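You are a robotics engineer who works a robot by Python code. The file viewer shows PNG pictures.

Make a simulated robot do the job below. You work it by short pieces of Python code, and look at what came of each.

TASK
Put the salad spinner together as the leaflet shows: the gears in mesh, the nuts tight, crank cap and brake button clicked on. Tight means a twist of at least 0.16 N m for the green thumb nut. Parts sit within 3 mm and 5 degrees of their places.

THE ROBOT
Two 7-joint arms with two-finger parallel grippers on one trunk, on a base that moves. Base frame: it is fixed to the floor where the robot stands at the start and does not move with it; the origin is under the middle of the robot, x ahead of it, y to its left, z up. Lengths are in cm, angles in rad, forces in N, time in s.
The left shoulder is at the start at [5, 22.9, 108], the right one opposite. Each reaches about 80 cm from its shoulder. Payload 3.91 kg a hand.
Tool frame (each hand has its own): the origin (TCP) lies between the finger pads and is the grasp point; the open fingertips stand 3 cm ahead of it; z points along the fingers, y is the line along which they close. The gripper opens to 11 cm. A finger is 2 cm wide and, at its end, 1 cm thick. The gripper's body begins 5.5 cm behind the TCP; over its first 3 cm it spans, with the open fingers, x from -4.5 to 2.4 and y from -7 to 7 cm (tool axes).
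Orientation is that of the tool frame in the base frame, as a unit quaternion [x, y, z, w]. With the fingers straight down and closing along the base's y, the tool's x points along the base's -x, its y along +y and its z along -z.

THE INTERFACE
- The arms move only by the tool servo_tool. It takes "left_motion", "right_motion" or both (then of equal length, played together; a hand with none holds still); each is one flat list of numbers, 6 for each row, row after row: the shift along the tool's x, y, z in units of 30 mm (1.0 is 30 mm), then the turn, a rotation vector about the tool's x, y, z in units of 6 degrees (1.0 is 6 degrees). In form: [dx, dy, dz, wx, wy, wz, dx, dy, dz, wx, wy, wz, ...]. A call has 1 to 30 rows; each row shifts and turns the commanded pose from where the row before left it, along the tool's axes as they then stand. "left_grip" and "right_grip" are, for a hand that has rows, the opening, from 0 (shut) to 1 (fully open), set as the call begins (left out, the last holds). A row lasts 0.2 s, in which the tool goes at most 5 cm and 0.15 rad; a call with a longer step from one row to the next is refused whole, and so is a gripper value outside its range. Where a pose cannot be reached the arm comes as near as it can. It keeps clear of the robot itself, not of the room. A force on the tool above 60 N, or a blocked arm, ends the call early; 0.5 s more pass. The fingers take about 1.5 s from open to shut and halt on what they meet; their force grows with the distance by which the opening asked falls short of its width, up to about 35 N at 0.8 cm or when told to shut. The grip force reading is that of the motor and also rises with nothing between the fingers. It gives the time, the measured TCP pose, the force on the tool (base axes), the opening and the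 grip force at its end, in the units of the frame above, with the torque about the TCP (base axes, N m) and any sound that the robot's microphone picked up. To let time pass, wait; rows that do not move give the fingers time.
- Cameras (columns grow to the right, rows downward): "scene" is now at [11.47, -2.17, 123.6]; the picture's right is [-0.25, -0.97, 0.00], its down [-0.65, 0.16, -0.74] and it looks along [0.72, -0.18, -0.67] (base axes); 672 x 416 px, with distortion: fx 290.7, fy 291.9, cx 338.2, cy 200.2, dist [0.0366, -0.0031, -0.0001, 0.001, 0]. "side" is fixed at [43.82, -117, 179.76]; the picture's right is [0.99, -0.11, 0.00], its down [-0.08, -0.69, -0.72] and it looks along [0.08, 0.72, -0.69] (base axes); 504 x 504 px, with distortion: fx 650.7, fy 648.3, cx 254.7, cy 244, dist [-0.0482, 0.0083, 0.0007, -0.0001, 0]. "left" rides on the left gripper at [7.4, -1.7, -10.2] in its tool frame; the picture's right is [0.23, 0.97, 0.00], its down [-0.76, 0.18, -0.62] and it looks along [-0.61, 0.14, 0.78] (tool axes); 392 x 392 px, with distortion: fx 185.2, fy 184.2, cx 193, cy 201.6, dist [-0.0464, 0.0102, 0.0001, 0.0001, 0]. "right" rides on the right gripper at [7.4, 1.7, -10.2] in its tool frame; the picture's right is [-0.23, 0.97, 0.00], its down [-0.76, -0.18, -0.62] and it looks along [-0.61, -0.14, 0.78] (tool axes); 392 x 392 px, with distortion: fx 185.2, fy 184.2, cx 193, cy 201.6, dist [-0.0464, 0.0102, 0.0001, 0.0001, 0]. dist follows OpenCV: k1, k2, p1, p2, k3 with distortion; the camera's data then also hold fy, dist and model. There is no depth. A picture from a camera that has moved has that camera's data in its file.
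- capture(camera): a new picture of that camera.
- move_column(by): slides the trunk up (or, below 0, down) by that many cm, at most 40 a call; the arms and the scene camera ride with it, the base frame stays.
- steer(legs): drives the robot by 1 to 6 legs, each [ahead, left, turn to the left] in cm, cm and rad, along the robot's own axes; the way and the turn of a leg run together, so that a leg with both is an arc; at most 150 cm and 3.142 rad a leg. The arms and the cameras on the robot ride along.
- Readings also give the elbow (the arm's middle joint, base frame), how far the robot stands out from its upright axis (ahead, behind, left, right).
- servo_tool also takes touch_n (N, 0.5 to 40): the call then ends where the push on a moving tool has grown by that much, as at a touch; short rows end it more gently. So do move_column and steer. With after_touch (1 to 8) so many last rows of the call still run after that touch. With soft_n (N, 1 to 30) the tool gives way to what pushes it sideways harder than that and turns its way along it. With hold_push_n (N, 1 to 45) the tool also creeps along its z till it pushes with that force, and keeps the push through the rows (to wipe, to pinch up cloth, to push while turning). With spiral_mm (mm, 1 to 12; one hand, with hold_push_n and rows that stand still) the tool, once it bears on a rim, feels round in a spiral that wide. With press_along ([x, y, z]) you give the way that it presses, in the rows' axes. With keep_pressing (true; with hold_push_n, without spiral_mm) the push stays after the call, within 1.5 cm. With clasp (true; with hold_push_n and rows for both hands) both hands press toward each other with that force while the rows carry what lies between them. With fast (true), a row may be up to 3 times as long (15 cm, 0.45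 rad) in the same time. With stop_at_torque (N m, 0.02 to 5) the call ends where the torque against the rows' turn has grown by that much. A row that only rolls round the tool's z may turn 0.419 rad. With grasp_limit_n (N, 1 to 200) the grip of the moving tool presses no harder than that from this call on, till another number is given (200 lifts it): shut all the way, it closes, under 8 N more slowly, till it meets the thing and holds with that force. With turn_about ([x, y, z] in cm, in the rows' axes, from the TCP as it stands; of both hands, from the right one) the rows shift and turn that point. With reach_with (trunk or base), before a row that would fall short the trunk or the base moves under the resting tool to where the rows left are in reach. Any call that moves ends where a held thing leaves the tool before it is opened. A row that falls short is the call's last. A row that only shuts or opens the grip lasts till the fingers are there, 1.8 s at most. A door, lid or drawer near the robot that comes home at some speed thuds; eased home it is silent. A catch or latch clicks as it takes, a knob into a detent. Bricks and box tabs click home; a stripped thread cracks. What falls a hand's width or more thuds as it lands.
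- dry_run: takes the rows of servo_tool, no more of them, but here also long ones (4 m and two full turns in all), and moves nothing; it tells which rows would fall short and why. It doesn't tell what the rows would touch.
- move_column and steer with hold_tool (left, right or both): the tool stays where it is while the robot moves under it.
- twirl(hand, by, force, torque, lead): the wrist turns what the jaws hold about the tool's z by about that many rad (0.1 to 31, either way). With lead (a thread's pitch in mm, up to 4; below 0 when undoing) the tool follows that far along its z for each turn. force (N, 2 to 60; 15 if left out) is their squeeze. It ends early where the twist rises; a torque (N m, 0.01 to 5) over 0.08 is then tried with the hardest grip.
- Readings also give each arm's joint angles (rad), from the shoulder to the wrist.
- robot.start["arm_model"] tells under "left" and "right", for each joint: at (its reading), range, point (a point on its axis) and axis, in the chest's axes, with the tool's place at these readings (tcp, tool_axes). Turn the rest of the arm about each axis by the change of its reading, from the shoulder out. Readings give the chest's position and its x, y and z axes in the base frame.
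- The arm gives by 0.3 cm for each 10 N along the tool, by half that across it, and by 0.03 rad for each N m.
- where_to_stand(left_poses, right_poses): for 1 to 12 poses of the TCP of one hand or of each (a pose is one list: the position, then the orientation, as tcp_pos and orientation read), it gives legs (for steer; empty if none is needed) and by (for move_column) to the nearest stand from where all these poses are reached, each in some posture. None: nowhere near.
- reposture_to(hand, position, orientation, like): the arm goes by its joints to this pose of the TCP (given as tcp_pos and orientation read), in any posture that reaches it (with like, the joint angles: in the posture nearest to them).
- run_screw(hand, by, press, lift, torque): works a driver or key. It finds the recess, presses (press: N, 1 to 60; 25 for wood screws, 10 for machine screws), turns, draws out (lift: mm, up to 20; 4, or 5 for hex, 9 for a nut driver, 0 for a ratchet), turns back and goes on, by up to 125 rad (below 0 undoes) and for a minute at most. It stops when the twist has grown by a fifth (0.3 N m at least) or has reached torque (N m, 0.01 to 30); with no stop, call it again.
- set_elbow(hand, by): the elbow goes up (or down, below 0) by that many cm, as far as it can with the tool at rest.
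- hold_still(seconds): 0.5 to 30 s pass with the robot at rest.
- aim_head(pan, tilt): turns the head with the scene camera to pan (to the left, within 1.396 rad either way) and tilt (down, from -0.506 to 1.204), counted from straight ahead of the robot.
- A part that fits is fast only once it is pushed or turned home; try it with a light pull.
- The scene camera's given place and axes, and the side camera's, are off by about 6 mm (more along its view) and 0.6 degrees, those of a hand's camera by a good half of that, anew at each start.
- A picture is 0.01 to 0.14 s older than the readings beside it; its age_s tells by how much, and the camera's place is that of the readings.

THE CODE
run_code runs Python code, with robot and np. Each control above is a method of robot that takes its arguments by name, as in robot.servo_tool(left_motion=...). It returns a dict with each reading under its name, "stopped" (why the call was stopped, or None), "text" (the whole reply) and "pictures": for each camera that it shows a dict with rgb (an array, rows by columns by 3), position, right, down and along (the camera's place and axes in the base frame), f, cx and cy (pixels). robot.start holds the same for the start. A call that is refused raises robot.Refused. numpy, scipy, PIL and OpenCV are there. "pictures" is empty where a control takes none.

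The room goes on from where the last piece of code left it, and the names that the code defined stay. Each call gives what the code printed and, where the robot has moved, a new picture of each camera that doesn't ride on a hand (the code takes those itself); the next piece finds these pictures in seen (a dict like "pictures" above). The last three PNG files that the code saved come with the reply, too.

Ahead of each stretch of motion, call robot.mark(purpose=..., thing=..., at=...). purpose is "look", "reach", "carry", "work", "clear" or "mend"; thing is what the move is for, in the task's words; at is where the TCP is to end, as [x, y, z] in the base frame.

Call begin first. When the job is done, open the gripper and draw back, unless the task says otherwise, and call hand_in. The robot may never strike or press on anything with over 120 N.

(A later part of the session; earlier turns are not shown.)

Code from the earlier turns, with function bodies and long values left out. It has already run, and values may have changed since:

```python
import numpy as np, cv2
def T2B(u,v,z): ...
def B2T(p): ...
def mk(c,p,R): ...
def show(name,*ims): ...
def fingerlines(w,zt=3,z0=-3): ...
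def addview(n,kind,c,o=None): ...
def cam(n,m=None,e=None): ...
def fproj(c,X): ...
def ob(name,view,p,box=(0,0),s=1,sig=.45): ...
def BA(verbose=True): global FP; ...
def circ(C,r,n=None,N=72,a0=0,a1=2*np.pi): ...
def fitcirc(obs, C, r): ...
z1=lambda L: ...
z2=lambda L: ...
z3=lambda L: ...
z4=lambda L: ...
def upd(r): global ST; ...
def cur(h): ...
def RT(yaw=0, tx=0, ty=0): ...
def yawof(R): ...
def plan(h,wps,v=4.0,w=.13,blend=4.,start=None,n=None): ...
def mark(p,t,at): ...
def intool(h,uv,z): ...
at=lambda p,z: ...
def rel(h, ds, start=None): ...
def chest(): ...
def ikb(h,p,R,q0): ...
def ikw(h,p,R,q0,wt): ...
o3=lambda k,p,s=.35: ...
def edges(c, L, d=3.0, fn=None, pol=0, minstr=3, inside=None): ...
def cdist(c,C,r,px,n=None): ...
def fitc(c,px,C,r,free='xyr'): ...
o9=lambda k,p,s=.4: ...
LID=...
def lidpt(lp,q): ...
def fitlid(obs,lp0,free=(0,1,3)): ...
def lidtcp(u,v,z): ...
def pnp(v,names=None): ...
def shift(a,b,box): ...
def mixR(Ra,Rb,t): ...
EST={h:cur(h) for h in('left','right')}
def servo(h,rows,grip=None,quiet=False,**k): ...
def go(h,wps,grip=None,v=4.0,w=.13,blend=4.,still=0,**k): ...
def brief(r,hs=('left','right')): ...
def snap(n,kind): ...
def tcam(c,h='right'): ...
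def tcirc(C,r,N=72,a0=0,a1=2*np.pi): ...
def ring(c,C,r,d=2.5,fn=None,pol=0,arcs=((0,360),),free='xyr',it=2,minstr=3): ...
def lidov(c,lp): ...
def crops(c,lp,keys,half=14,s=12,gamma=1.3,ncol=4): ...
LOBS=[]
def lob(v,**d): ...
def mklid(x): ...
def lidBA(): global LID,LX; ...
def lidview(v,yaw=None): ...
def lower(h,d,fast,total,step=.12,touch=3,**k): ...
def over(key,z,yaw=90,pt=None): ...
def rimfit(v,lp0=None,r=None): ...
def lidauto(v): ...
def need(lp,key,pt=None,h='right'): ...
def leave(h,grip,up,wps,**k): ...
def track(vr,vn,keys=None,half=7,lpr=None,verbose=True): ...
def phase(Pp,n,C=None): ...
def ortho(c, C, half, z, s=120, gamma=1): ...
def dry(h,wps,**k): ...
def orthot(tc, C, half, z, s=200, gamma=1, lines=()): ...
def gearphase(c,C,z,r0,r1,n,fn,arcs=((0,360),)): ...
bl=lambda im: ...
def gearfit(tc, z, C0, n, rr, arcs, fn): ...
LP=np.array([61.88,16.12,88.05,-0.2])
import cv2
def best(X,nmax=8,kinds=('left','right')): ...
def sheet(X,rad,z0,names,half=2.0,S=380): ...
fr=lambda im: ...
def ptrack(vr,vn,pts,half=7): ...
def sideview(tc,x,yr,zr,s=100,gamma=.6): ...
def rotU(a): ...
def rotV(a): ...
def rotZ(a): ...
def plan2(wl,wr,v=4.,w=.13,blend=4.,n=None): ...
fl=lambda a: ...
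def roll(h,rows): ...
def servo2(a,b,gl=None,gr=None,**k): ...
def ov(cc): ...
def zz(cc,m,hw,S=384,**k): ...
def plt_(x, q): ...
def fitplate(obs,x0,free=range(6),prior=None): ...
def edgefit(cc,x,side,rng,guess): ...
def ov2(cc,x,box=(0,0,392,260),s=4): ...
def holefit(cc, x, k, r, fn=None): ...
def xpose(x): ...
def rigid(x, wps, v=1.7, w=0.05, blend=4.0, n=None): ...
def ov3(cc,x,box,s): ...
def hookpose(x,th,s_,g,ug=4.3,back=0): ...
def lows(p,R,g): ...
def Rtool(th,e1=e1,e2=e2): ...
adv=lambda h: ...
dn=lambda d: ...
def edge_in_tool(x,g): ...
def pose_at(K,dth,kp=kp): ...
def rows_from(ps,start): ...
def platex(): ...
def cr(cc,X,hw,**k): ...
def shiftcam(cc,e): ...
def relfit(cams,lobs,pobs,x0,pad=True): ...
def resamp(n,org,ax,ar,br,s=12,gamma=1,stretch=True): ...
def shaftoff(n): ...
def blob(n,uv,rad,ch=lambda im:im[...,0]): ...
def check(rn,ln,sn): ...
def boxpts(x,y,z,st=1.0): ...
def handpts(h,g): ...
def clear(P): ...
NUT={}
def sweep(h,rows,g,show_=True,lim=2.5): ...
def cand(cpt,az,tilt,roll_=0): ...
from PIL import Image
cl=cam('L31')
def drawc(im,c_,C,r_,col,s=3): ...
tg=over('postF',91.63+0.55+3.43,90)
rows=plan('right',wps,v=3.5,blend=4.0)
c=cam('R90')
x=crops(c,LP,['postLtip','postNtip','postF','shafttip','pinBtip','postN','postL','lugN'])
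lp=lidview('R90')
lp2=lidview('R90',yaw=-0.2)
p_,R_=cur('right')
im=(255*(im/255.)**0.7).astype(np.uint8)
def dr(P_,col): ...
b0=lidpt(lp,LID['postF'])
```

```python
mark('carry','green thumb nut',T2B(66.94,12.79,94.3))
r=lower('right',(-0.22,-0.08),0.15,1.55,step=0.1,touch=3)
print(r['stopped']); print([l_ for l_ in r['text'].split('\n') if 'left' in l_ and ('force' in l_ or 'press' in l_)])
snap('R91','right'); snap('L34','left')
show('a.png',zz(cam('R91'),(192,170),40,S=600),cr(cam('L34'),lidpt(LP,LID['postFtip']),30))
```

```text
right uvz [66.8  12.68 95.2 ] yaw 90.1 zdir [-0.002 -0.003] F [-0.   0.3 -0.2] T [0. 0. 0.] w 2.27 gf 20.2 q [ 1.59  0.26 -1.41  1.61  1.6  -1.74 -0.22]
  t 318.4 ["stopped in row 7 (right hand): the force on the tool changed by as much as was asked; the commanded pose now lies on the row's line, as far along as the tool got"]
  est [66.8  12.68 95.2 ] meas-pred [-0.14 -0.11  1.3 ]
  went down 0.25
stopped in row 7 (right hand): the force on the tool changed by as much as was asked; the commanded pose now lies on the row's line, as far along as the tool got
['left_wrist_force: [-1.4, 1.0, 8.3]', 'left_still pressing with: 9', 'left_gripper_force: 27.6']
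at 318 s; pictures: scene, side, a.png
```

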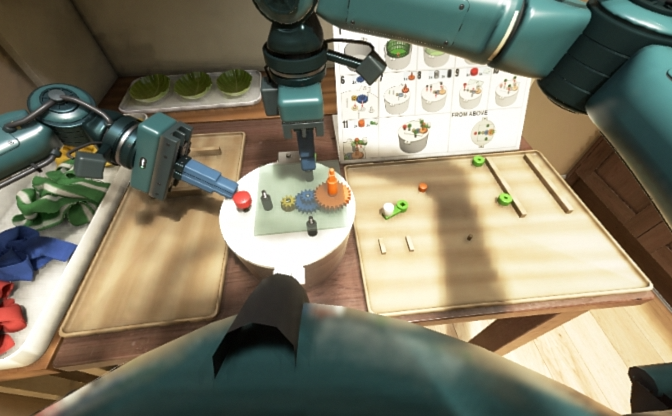

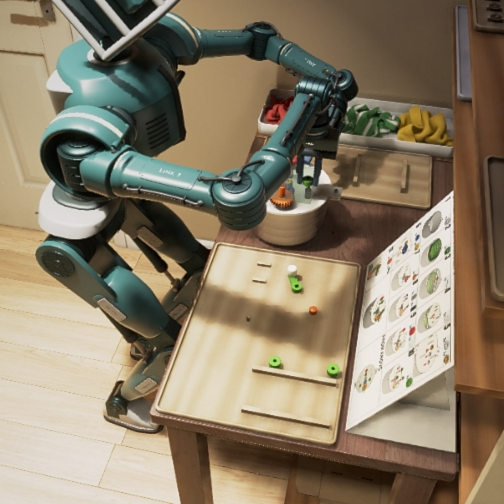

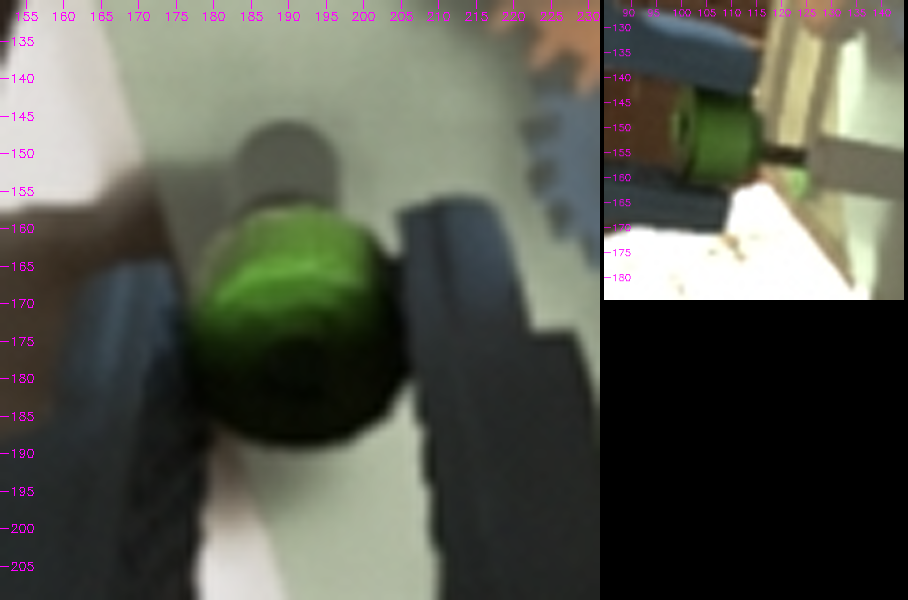

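```python
c=cam('R91')
o_=track('R90','R91')
lp=lidview('R91'); need(lp,'postF')
cl=cam('L34')
im=zz(cl,(115,153),22,S=880)
show('a.png',im)
print(np.round(B2T(cl['position']),2), np.round(B2T(cl['down']),2), np.round(B2T(cl['right']),2))
```

```text
postNtip [319.2 144.4] [-1.2 -0.8] ncc 1.00
  pinBtip [247.8 152.1] [-0.9 -1. ] ncc 0.98
  postLtip [253.7 212.8] [-0.7 -1.2] ncc 0.99
  shafttip [265.4 129.2] [-1.5 -0.8] ncc 0.99
Traceback (most recent call last):
  File "code199", line 4, in <module>
    lp=lidview('R91'); need(lp,'postF')
  File "code56", line 31, in lidview
    lp,e=fitlid(o_,lp0,(0,1,2,3));print(v,'lid',lp,'err %.2f'%np.abs(e).mean());return lp
         ~~~~~~^^^^^^^^^^^^^^^^^^
  File "code42", line 14, in fitlid
    s=least_squares(f,np.array(lp0,float)[list(free)],loss='soft_l1',f_scale=.5);lp=np.array(lp0,float);lp[list(free)]=s.x;return lp,s.fun.reshape(-1,2)
  File "code42", line 13, in f
    lp=np.array(lp0,float);lp[list(free)]=x;return np.concatenate([fproj(c,lidpt(lp,k))-np.array(uv) for c,k,uv in obs])
                                                   ~~~~~~~~~~~~~~^^^^^^^^^^^^^^^^^^^^^^^^^^^^^^^^^^^^^^^^^^^^^^^^^^^^^^^
ValueError: need at least one array to concatenate
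at 318 s; pictures: none, as the robot has not moved
```

```python
print(o_)
lob('R91',**(o_ if isinstance(o_,dict) else {}))
lp=lidview('R91'); need(lp,'postF')
cl=cam('L34')
im=zz(cl,(115,153),22,S=880)
show('a.png',im)
print(np.round(B2T(cl['position']),2), np.round(B2T(cl['down']),2), np.round(B2T(cl['right']),2))
```

```text
{'postNtip': array([319.217, 144.387]), 'pinBtip': array([247.829, 152.105]), 'postLtip': array([253.716, 212.846]), 'shafttip': array([265.379, 129.171])}
R91 lid [61.845 16.122 87.954 -0.49 ] err 0.22
part [66.81 12.71 91.77] need [ 0.193  0.1   -3.815]
[61.15 35.42 98.13] [ 0.88  0.48 -0.02] [-0.32  0.55 -0.77]
at 318 s; pictures: a.png
```

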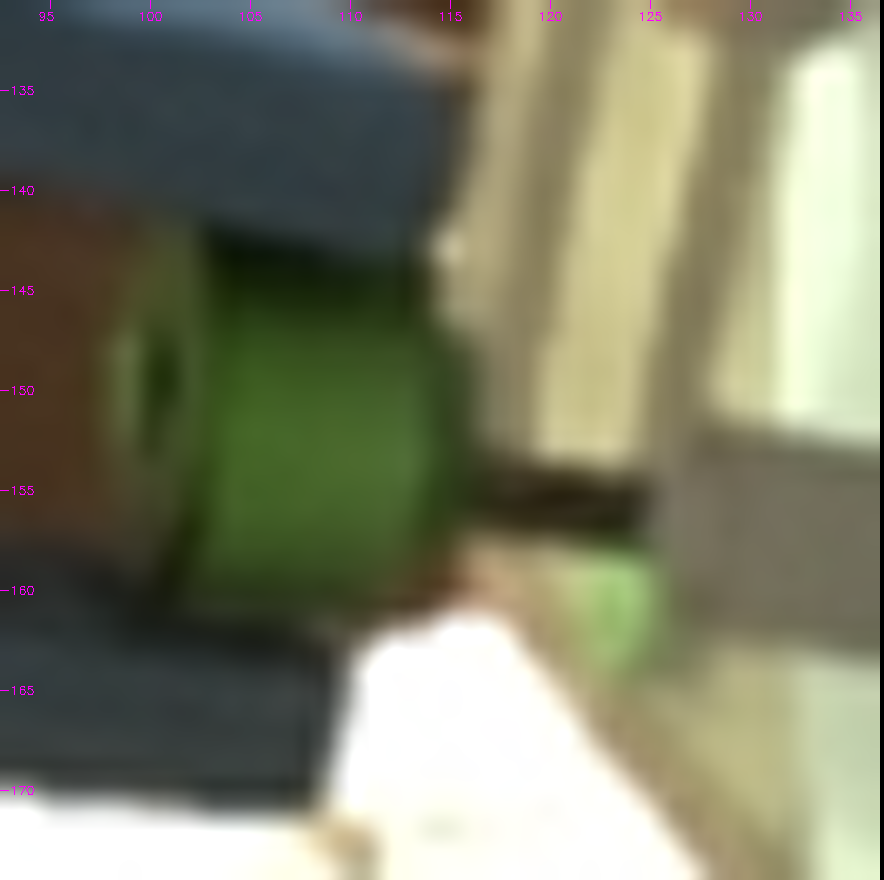

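```python
mark('carry','green thumb nut',T2B(67.0,12.79,94.3))
rows=rel('right',[(0.11,0.06,0.05),(0.10,0.05,0.0),(0,0,-0.05)]+[(0,0,-0.1)]*13)
r=servo('right',rows,touch_n=3)
print(r['stopped'])
snap('R92','right'); snap('L35','left')
show('a.png',zz(cam('R92'),(192,170),40,S=600),zz(cam('L35'),(115,153),22,S=600))
```

```text
right uvz [66.91 12.77 95.08] yaw 90.1 zdir [-0.002 -0.003] F [ 0.1 -0.6  0.8] T [ 0.03 -0.01  0.01] w 2.27 gf 20.0 q [ 1.59  0.26 -1.41  1.6   1.6  -1.74 -0.22]
  t 320.3 ["stopped in row 7 (right hand): the force on the tool changed by as much as was asked; the commanded pose now lies on the row's line, as far along as the tool got"]
  est [66.91 12.77 95.08] meas-pred [-0.1  -0.02  1.18]
stopped in row 7 (right hand): the force on the tool changed by as much as was asked; the commanded pose now lies on the row's line, as far along as the tool got
at 320 s; pictures: scene, side, a.png
```

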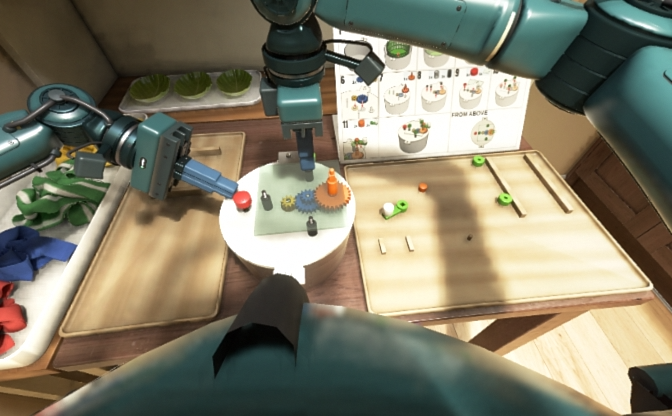

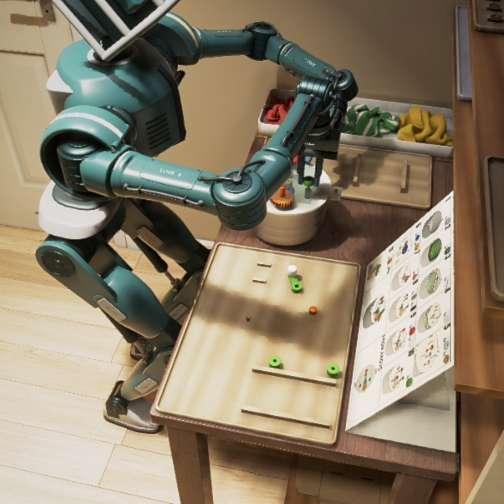

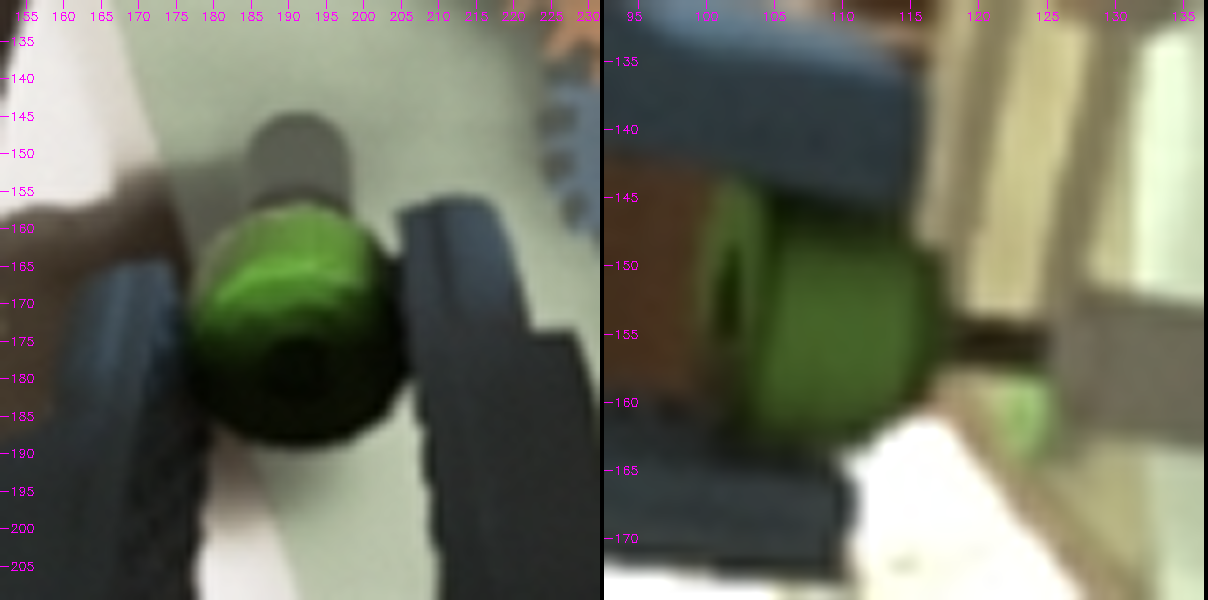

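```python
rows=rel('right',[(0.04,0.01,0),(0.04,0.005,0),(0.04,0.005,0),(0,0,0),(0,0,0)])
r=servo('right',rows,hold_push_n=3)
EST['right']=cur('right')
print(r['stopped']); print([l_ for l_ in r['text'].split('\n') if ('force' in l_ or 'press' in l_ or 'sound' in l_)])
snap('R93','right'); snap('L36','left')
show('a.png',zz(cam('R93'),(192,170),40,S=600),zz(cam('L36'),(115,153),22,S=600))
```

```text
right uvz [67.12 12.89 94.81] yaw 90.1 zdir [-0.005 -0.004] F [-1.9  1.2  0.5] T [ 0.01  0.06 -0.01] w 2.27 gf 20.1 q [ 1.58  0.26 -1.42  1.6   1.59 -1.73 -0.22]
  t 321.5 []
  est [67.12 12.89 94.81] meas-pred [ 0.09  0.1  -0.27]
None
['left_wrist_force: [-0.9, 1.9, 9.5]', 'left_mean force: [-0.22, 0.98, 10.02]', 'left_still pressing with: 9', 'left_gripper_force: 27.5', 'right_wrist_force: [-1.4, 1.7, 0.5]', 'right_mean force: [-1.17, 1.55, 0.62]', 'right_gripper_force: 20.1']
at 322 s; pictures: scene, side, a.png
```

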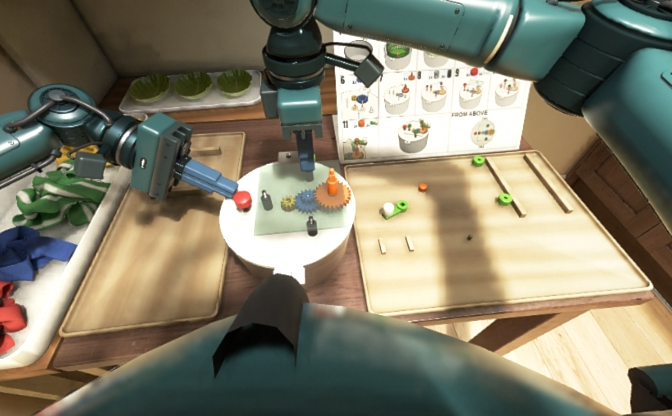

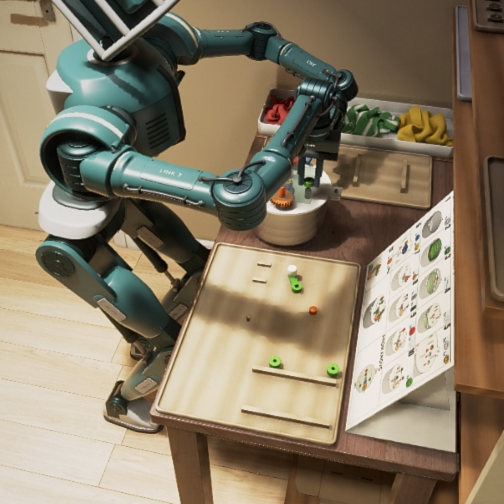

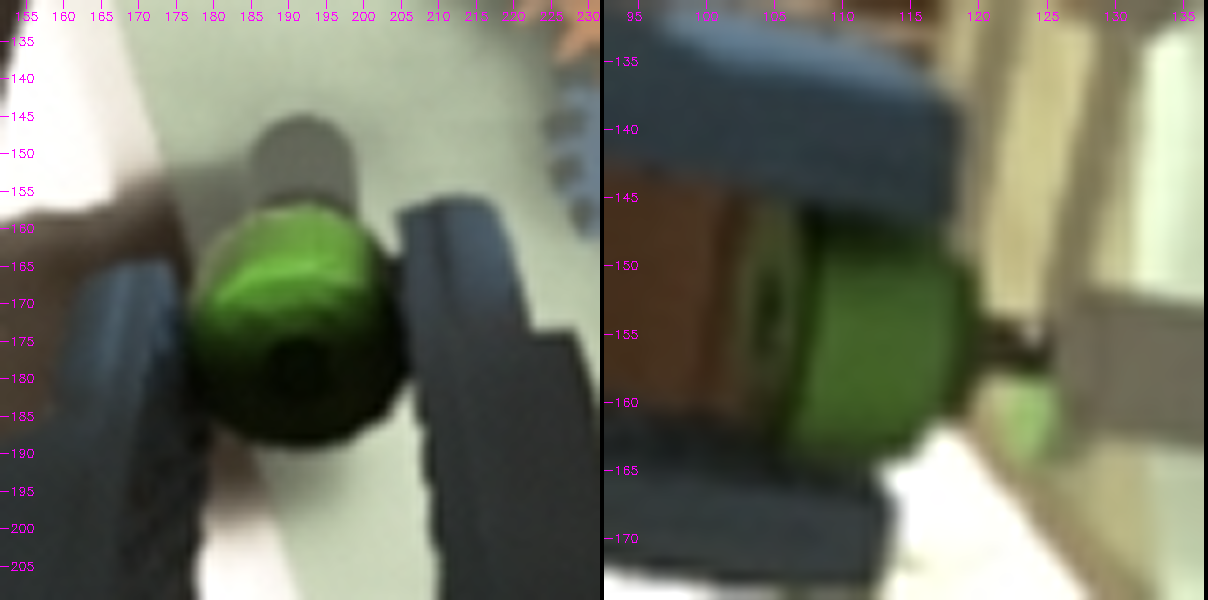

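```python
rows=rel('right',[(-0.04,0.0,-0.07),(-0.03,0.0,-0.07)]+[(0,0,-0.08)]*9)
r=servo('right',rows,touch_n=3.5)
print(r['stopped']); print([l_ for l_ in r['text'].split('\n') if ('force' in l_ or 'press' in l_ or 'sound' in l_ or 'allow' in l_)])
snap('R94','right'); snap('L37','left')
show('a.png',zz(cam('R94'),(192,170),40,S=600),zz(cam('L37'),(115,153),22,S=600))
```

```text
right uvz [67.04 12.81 94.46] yaw 90.1 zdir [-0.004 -0.002] F [-2.1  0.6 -0.4] T [0.06 0.   0.04] w 2.27 gf 20.6 q [ 1.58  0.26 -1.42  1.6   1.59 -1.73 -0.22]
  t 322.8 ["stopped in row 4 (right hand): the force on the tool changed by as much as was asked; the commanded pose now lies on the row's line, as far along as the tool got"]
  est [67.04 12.81 94.46] meas-pred [-0.01 -0.08  0.51]
stopped in row 4 (right hand): the force on the tool changed by as much as was asked; the commanded pose now lies on the row's line, as far along as the tool got
['left_wrist_force: [-0.2, 0.5, 8.2]', 'left_still pressing with: 9', 'left_gripper_force: 26.8', 'right_wrist_force: [-1.8, 1.2, -0.4]', 'right_gripper_force: 20.6', "right joints allow a turn about the tool's z of: [3.142, -2.793]", "stopped in row 4 (right hand): the force on the tool changed by as much as was asked; the commanded pose now lies on the row's line, as far along as the tool got"]
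at 323 s; pictures: scene, side, a.png
```

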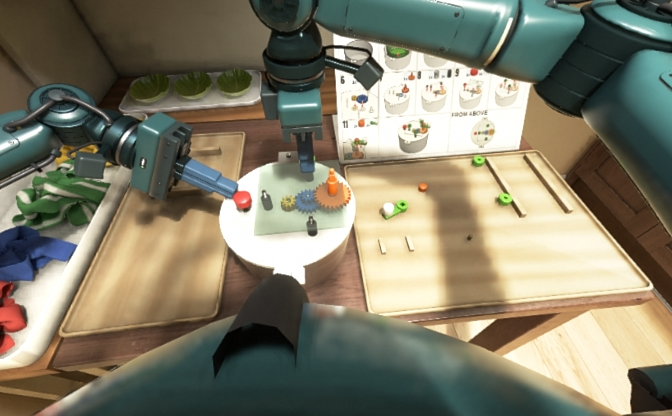

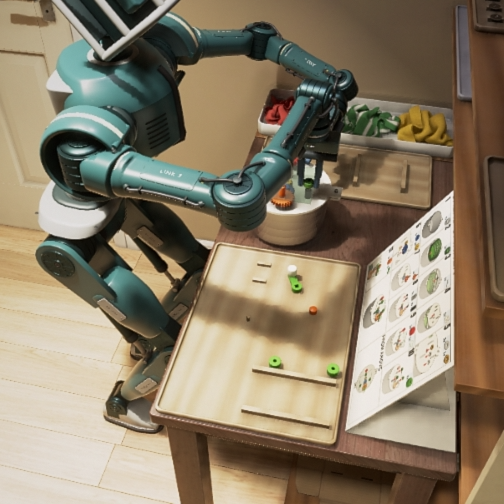

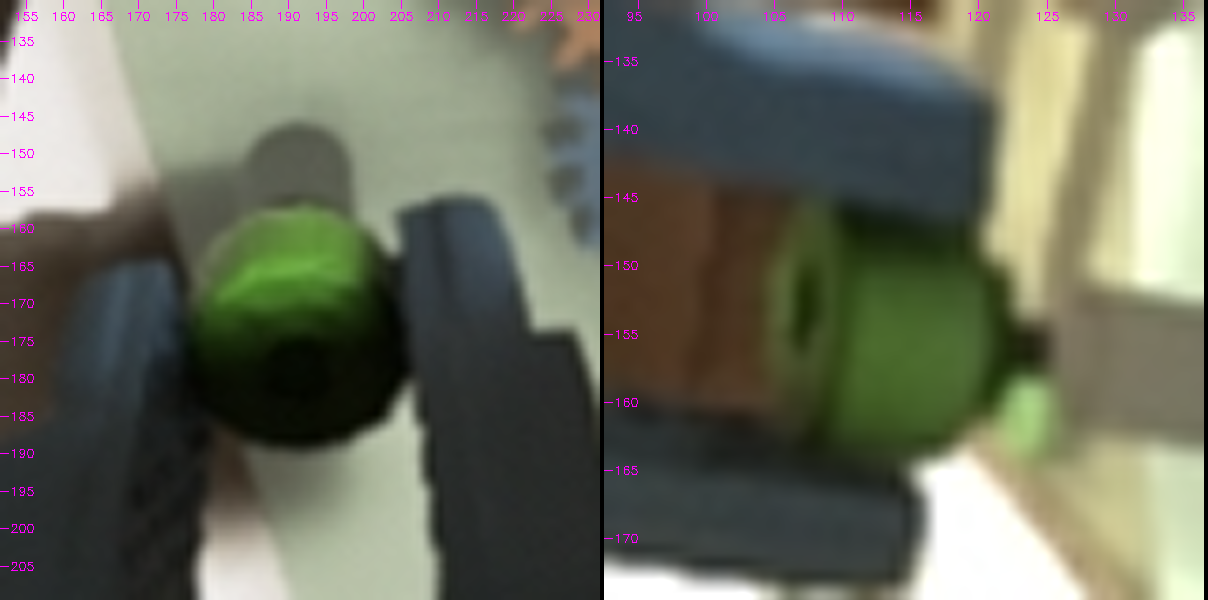

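```python
mark('work','green thumb nut',T2B(67.02,12.8,94.1))
r=robot.twirl(hand='right',by=6.3,force=15,torque=0.21,lead=1.0)
upd(r); EST['right']=cur('right'); brief(r); print(r['stopped']); print(r['text'])
snap('R95','right'); snap('L38','left')
show('a.png',zz(cam('R95'),(192,170),40,S=600),zz(cam('L38'),(115,153),22,S=600))
```

```text
left uvz [65.42 26.53 90.34] yaw -10.5 zdir [-0.267 -0.841] F [ 0.8 -0.4  9.4] T [-0.22 -0.02  0.03] w 0.0 gf 27.1 q [ 1.09  0.93 -1.2   1.67 -0.8   1.24 -2.7 ]
right uvz [66.96 12.82 94.6 ] yaw 89.1 zdir [ 0.003 -0.002] F [ 0.  -0.6 -0.1] T [ 0.04 -0.03  0.  ] w 3.62 gf 0.1 q [ 1.44  0.23 -1.25  1.61  1.45 -1.86 -0.21]
  t 348.5 ['fingers rolled: 6.301', 'strokes: 4']
None
time: 348.5
left_tcp_pos: [70.45, 4.46, 90.34]
left_orientation: [0.158, 0.843, -0.465, -0.221]
left_wrist_force: [0.6, -0.6, 9.4]
left_mean force: [0.94, 0.05, 9.91]
left_still pressing with: 9
left_torque: [-0.22, 0.05, 0.03]
left_grip_width: 0.0
left_gripper_force: 27.1
left_joint angles: [1.094, 0.934, -1.204, 1.674, -0.798, 1.239, -2.697]
left_elbow: [62.37, 42.34, 99.7]
right_tcp_pos: [67.58, -9.03, 94.6]
right_orientation: [-0.578, 0.816, -0.002, 0.0]
right_wrist_force: [-0.2, -0.6, -0.1]
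right_mean force: [0.46, -0.1, -0.17]
right_torque: [0.03, -0.04, 0.0]
right_grip_width: 3.62
right_gripper_force: 0.1
right_joint angles: [1.445, 0.232, -1.251, 1.614, 1.452, -1.864, -0.208]
right_elbow: [51.1, -32.68, 105.24]
trunk travel left (down, up): [-30.3, 20.0]
robot x, y, heading: [26.34, 5.32, -0.321]
stands out: [52.5, 29.5, 53.7, 34.4]
chest position: [26.08, 5.26, 108.21]
chest axes: [[0.9499, -0.3125, 0.0006], [0.3125, 0.9499, 0.0001], [-0.0006, 0.0001, 1.0]]
head pan, tilt: [-0.119, 0.878]
fingers rolled: 6.301
strokes: 4
at 349 s; pictures: scene, side, a.png
```

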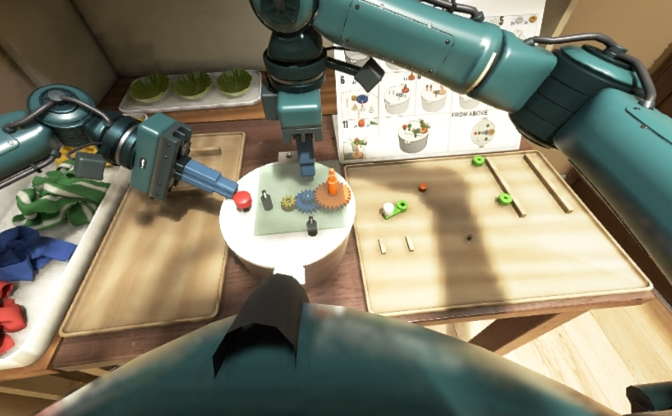

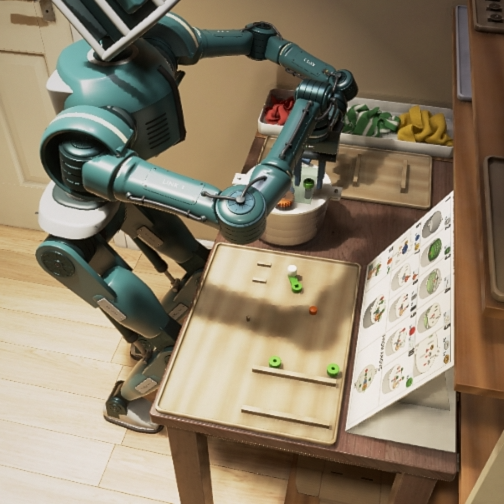

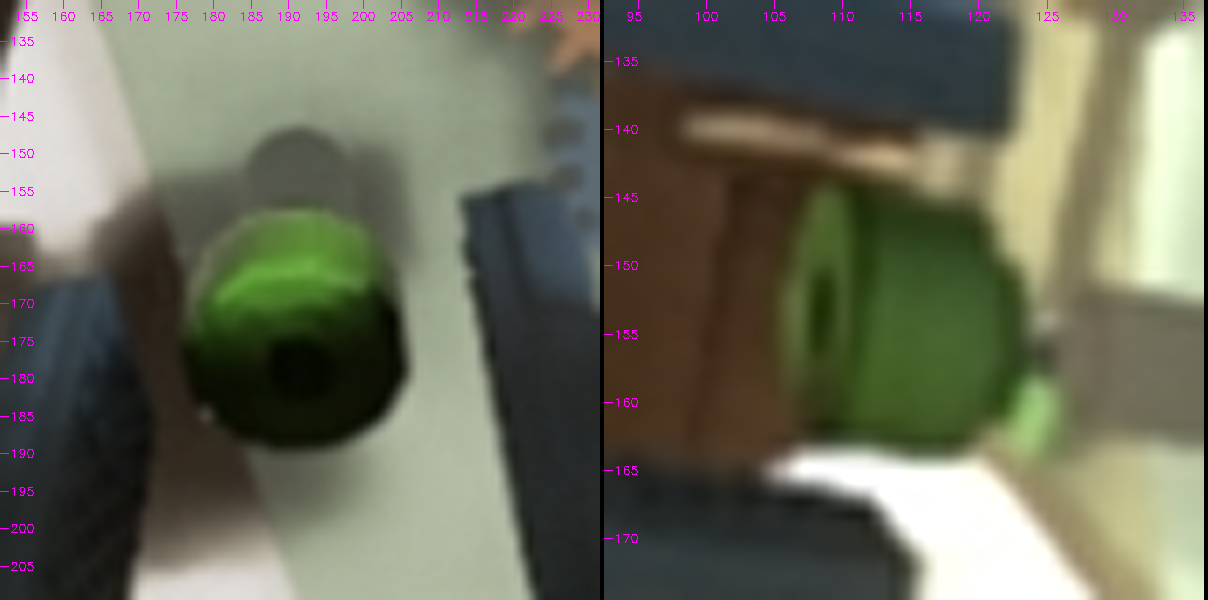

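```python
r=robot.twirl(hand='right',by=22,force=15,torque=0.21,lead=1.5)
upd(r); EST['right']=cur('right'); brief(r); print(r['stopped']); print(r['text'][-500:])
snap('R96','right'); snap('L39','left')
show('a.png',zz(cam('R96'),(192,170),40,S=600),zz(cam('L39'),(115,153),22,S=600))
```

```text
left uvz [65.42 26.49 90.34] yaw -10.5 zdir [-0.267 -0.841] F [1.2 0.6 9.5] T [-0.16 -0.   -0.01] w 0.0 gf 27.0 q [ 1.09  0.93 -1.2   1.67 -0.8   1.24 -2.7 ]
right uvz [67.01 12.72 94.24] yaw -35.3 zdir [ 0.013 -0.01 ] F [ 0.4 -0.6 -0.4] T [-0.04  0.03 -0.02] w 3.66 gf 0.1 q [ 1.32  0.18 -1.11  1.62  1.31 -1.99  1.94]
  t 424.2 ['fingers rolled: 20.961', 'strokes: 9', 'stopped: the twist at the wrist rose to the torque asked for']
the twist at the wrist rose to the torque asked for
r_force: 0.1
right_joint angles: [1.323, 0.182, -1.108, 1.618, 1.311, -1.993, 1.941]
right_elbow: [51.15, -31.33, 101.56]
trunk travel left (down, up): [-30.3, 20.0]
robot x, y, heading: [26.34, 5.32, -0.321]
stands out: [52.5, 29.5, 53.6, 33.1]
chest position: [26.08, 5.26, 108.21]
chest axes: [[0.9499, -0.3125, 0.0006], [0.3125, 0.9499, 0.0001], [-0.0006, 0.0001, 1.0]]
head pan, tilt: [-0.119, 0.878]
fingers rolled: 20.961
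strokes: 9
stopped: the twist at the wrist rose to the torque asked for
at 424 s; pictures: scene, side, a.png
```

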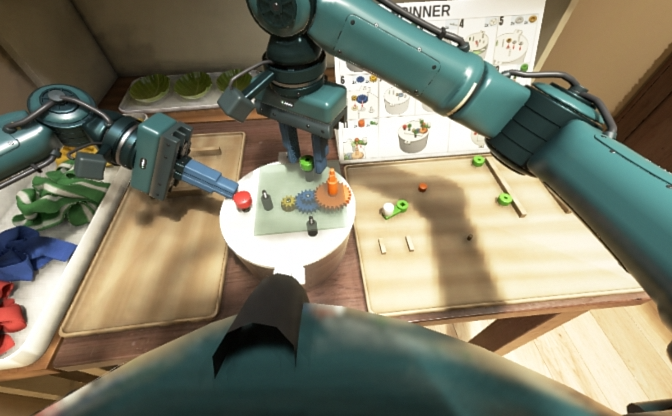

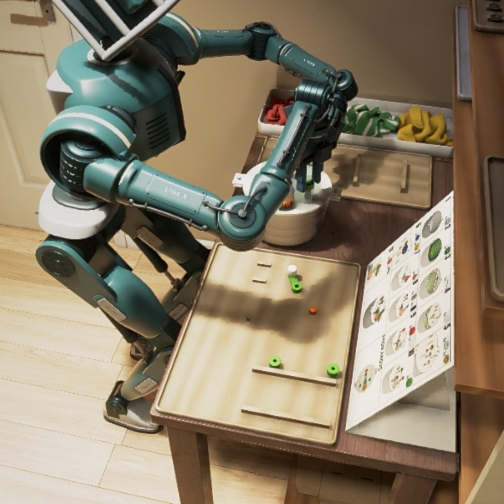

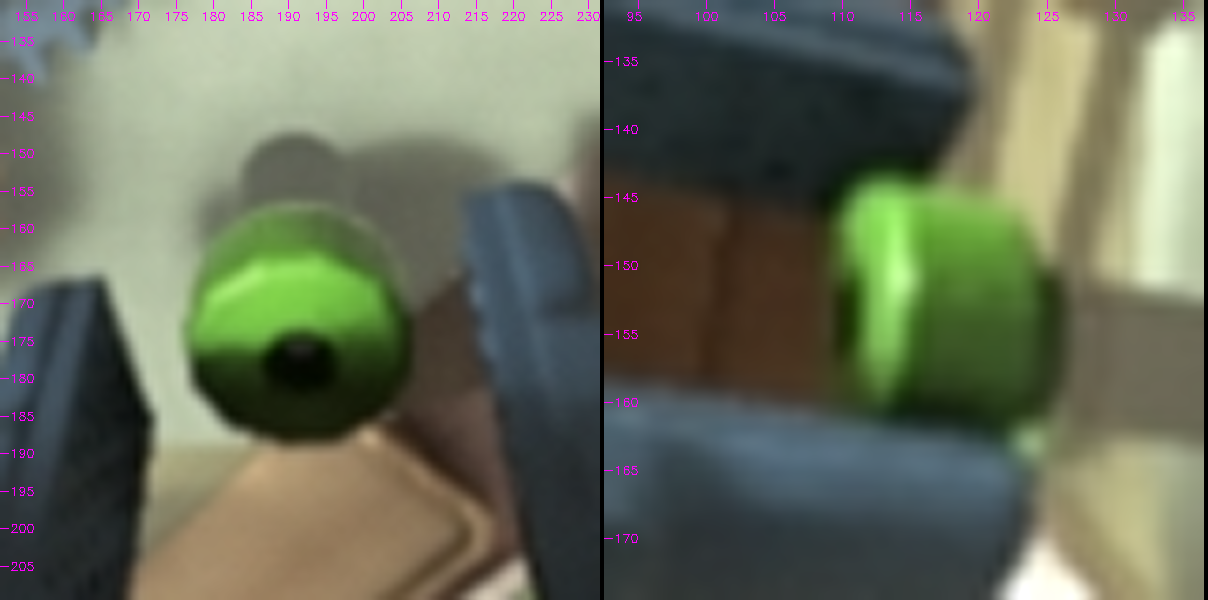

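```python
p0_,R0_=cur('right'); EST['right']=(p0_,R0_)
NUT['postF']=1.2
tgC=T2B(67.1,-24.83,82.9)
wps=[(p0_+np.array([0,0,3.2]),R0_),(T2B(67.3,2,96.5),RT(10)),(T2B(67.1,-22.5,87.5),RT(85)),(tgC,RT(90))]
rows=plan('right',wps,v=4.0,w=0.14,blend=3.0)
print(len(rows)); sweep('right',rows,3.5,lim=1.8)
print(robot.dry_run(right_motion=fl(rows))['text'][:400])
```

```text
19
0 [67.  12.7 96.2] fingers {'posts': 1.2} body {}
1 [67.1 11.2 97.2] fingers {} body {}
2 [67.1  9.6 97.2] fingers {} body {}
3 [67.1  7.8 97. ] fingers {} body {}
4 [67.2  6.  96.8] fingers {} body {}
5 [67.2  4.2 96.7] fingers {} body {}
6 [67.3  2.4 96.4] fingers {} body {}
7 [67.3 -0.  95.7] fingers {} body {}
8 [67.3 -2.5 94.8] fingers {} body {}
9 [67.2 -5.  93.9] fingers {} body {}
10 [67.2 -7.5 93. ] fingers {} body {}
11 [ 67.2 -10.1  92.1] fingers {} body {}
12 [ 67.2 -12.6  91.1] fingers {} body {}
13 [ 67.2 -15.1  90.2] fingers {} body {}
14 [ 67.1 -17.6  89.3] fingers {} body {}
15 [ 67.1 -20.1  88.4] fingers {} body {}
16 [ 67.1 -22.2  87.1] fingers {} body {}
17 [ 67.1 -24.1  84.3] fingers {} body {}
18 [ 67.1 -24.8  82.9] fingers {} body {}
every row is in reach
at 424 s; pictures: scene, side
```

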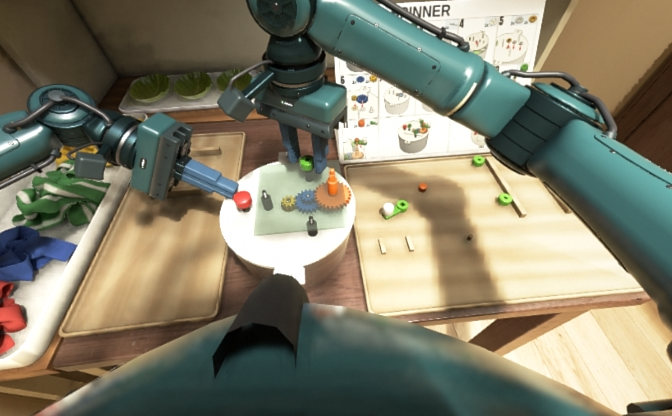

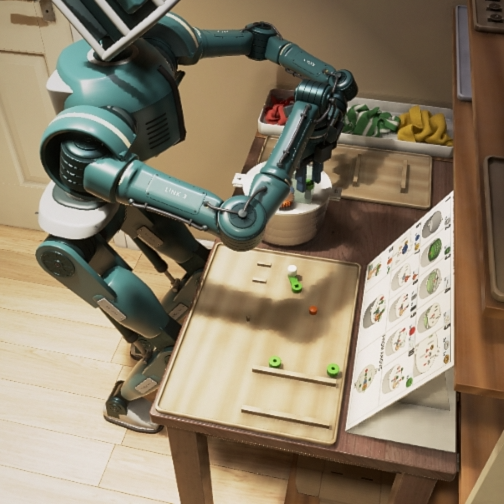

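```python
mark('reach','green thumb nut',tgC)
r=servo('right',rows)
snap('R97','right'); c=cam('R97')
show('a.png',ortho(c,(67.1,-24.83),2.5,78.0,s=120,gamma=1.0),cv2.resize(c['rgb'],(600,600)))
```

```text
right uvz [ 67.1  -24.65  82.81] yaw 90.1 zdir [-0.005 -0.004] F [ 0.3 -0.1 -0.4] T [ 0.03 -0.01  0.  ] w 3.66 gf 0.1 q [ 1.3   1.22 -1.44  1.75  1.46 -1.48 -1.04]
  t 428.6 []
  est [ 67.1  -24.78  82.87] meas-pred [ 0.    0.18 -0.09]
at 429 s; pictures: scene, side, a.png
```

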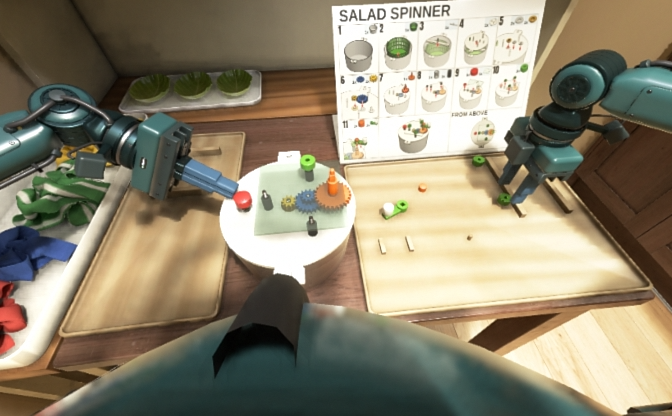

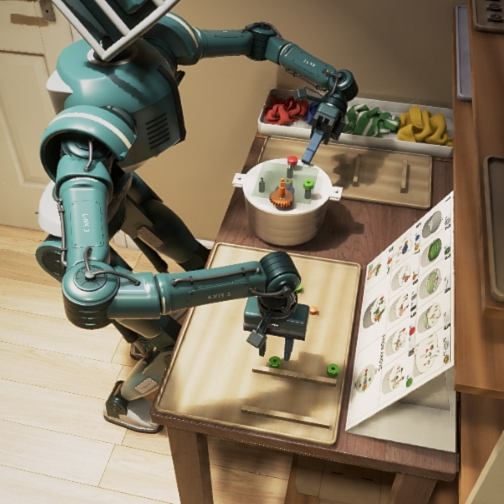

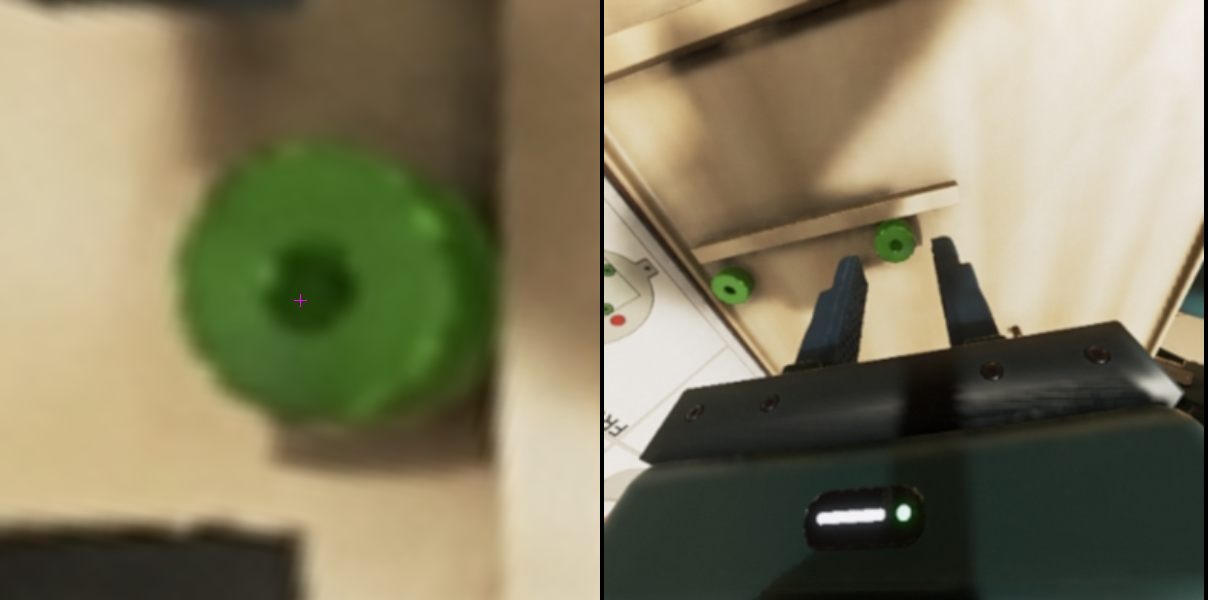

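```python
tg=T2B(67.22,-24.92,80.08)
mark('reach','green thumb nut',tg)
r=go('right',[(tg,RT(90))],v=1.0,grip=3.3)
r=servo('right',np.zeros((1,6)),grip=0.0,grasp_limit_n=20)
snap('R98','right')
tc=tcam(cam('R98')); zt=cur('right')[0][2]-78.0
show('a.png',orthot(tc,(0,0),2.2,zt,s=150,gamma=0.8),zz(cam('R98'),(190,180),40,S=660))
```

```text
right uvz [ 67.16 -24.79  80.01] yaw 90.1 zdir [-0.005 -0.004] F [ 1.   0.3 -0.5] T [0.03 0.02 0.  ] w 3.36 gf 0.2 q [ 1.24  1.2  -1.45  1.72  1.43 -1.41 -1.05]
  t 429.9 []
  est [ 67.2  -24.88  80.06] meas-pred [-0.06  0.13 -0.07]
right uvz [ 67.07 -24.87  80.13] yaw 90.1 zdir [-0.001 -0.002] F [0.1 0.7 1.5] T [ 0.02 -0.02 -0.01] w 2.31 gf 20.4 q [ 1.24  1.21 -1.45  1.72  1.42 -1.41 -1.05]
  t 430.8 []
  est [ 67.2  -24.88  80.06] meas-pred [-0.13  0.01  0.07]
at 431 s; pictures: scene, side, a.png
```

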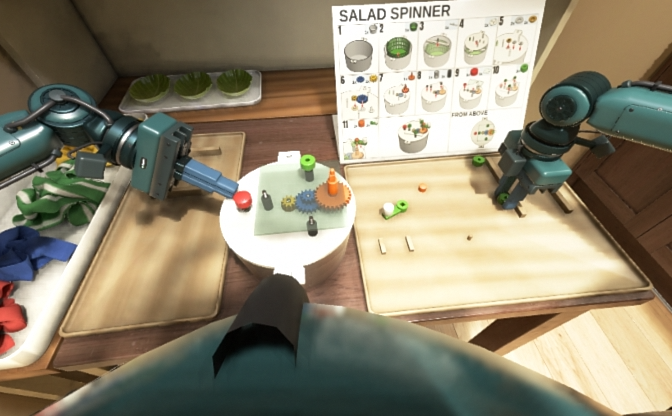

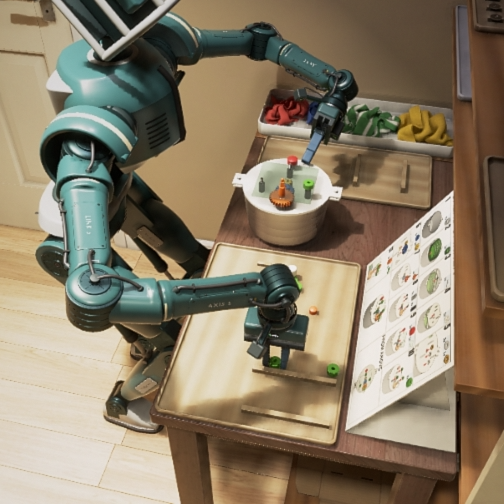

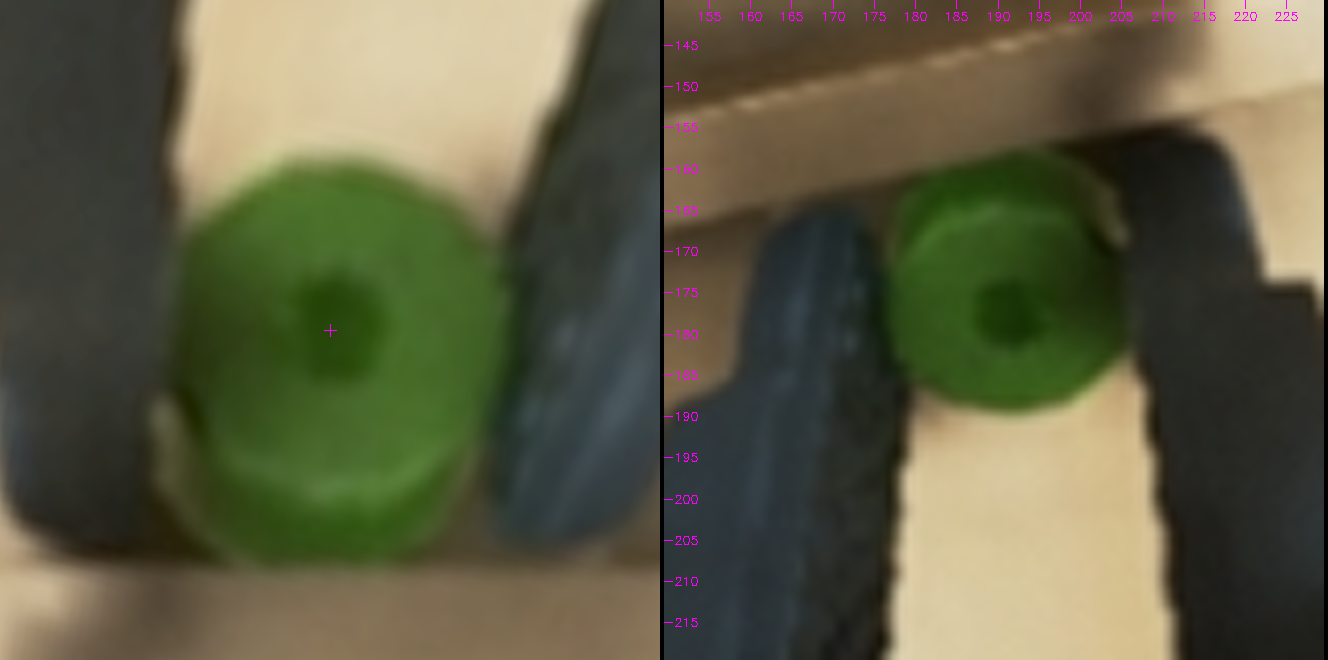

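```python
part_t=np.array([-0.04,-0.02,3.48])
tg=over('postN',91.63+0.5+3.48,90); pt=B2T(tg[0]); print(pt)
p0_,R0_=EST['right']
wps=[(p0_+np.array([0,0,3.0]),RT(90)),(T2B(58.0,3.0,96.6),RT(90)),(T2B(pt[0],pt[1],96.8),RT(90))]
rows=plan('right',wps,v=4.0,blend=3.0)
rows=np.vstack([rows,rel('right',[(0,0,-0.6),(0,0,-0.4),(0,0,-(96.8-1.0-pt[2]))],start=(None,RT(90)))])
sweep('right',rows,2.3,lim=1.8)
print(robot.dry_run(right_motion=fl(rows))['text'][:400])
```

```text
[56.661 12.831 95.61 ]
0 [ 67.3 -24.8  81.9] fingers {} body {}
1 [ 66.4 -22.2  84.3] fingers {} body {}
2 [ 65.4 -18.9  85.9] fingers {} body {}
3 [ 64.3 -15.6  87.5] fingers {} body {}
4 [ 63.2 -12.4  89.1] fingers {} body {}
5 [62.1 -9.1 90.7] fingers {} body {}
6 [61.1 -5.8 92.3] fingers {} body {}
7 [60.  -2.6 93.8] fingers {} body {}
8 [58.9  0.7 95.4] fingers {} body {}
9 [58.   4.2 96.5] fingers {} body {}
10 [57.5  7.9 96.7] fingers {'shaft': 1.6} body {}
11 [57.  11.3 96.7] fingers {} body {}
12 [56.8 12.8 96.8] fingers {} body {}
13 [56.8 12.8 96.2] fingers {'posts': 1.4} body {}
14 [56.8 12.8 95.8] fingers {'posts': 1.0} body {}
15 [56.8 12.8 95.6] fingers {'posts': 0.9} body {}
every row is in reach
at 431 s; pictures: scene, side
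```

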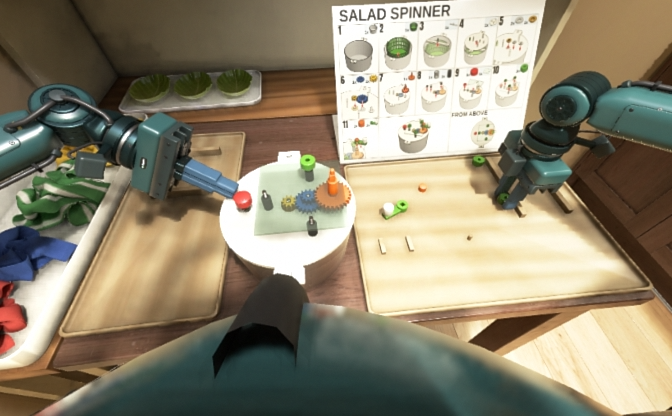

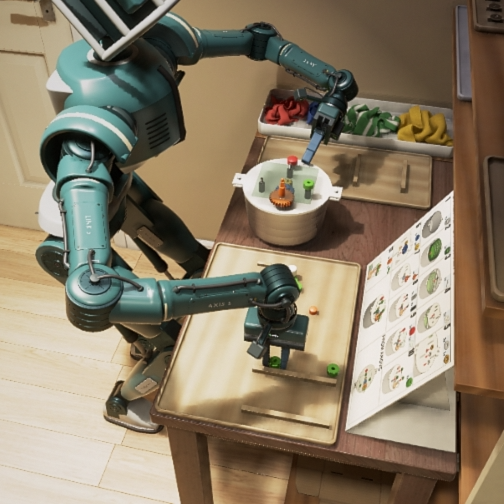

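```python
st=(0.5*(EST['right'][0]+cur('right')[0]),EST['right'][1]); EST['right']=st
rows=plan('right',wps,v=4.0,blend=3.0,start=st)
rows=np.vstack([rows,rel('right',[(0,0,-0.6),(0,0,-0.4),(0,0,-(96.8-1.0-pt[2]))],start=(None,RT(90)))])
mark('carry','green thumb nut',tg[0])
r=servo('right',rows)
snap('R99','right'); snap('L40','left'); c=cam('R99')
show('a.png',crops(c,LP,['postLtip','postN','shafttip','pinBtip']))
Image.fromarray(cv2.resize(c['rgb'],None,fx=2.5,fy=2.5,interpolation=cv2.INTER_CUBIC)).save('r.png')
show('b.png',cr(cam('L40'),lidpt(LP,LID['postNtip']),22))
```

```text
right uvz [56.57 12.88 95.63] yaw 90.1 zdir [0.001 0.004] F [0.6 0.  0.9] T [ 0.02  0.03 -0.01] w 2.31 gf 20.5 q [ 1.65  0.31 -1.43  1.98  1.7  -1.69  0.12]
  t 434.4 []
  est [56.64 12.85 95.62] meas-pred [-0.09  0.04  0.02]
at 434 s; pictures: scene, side, a.png, r.png, b.png
```

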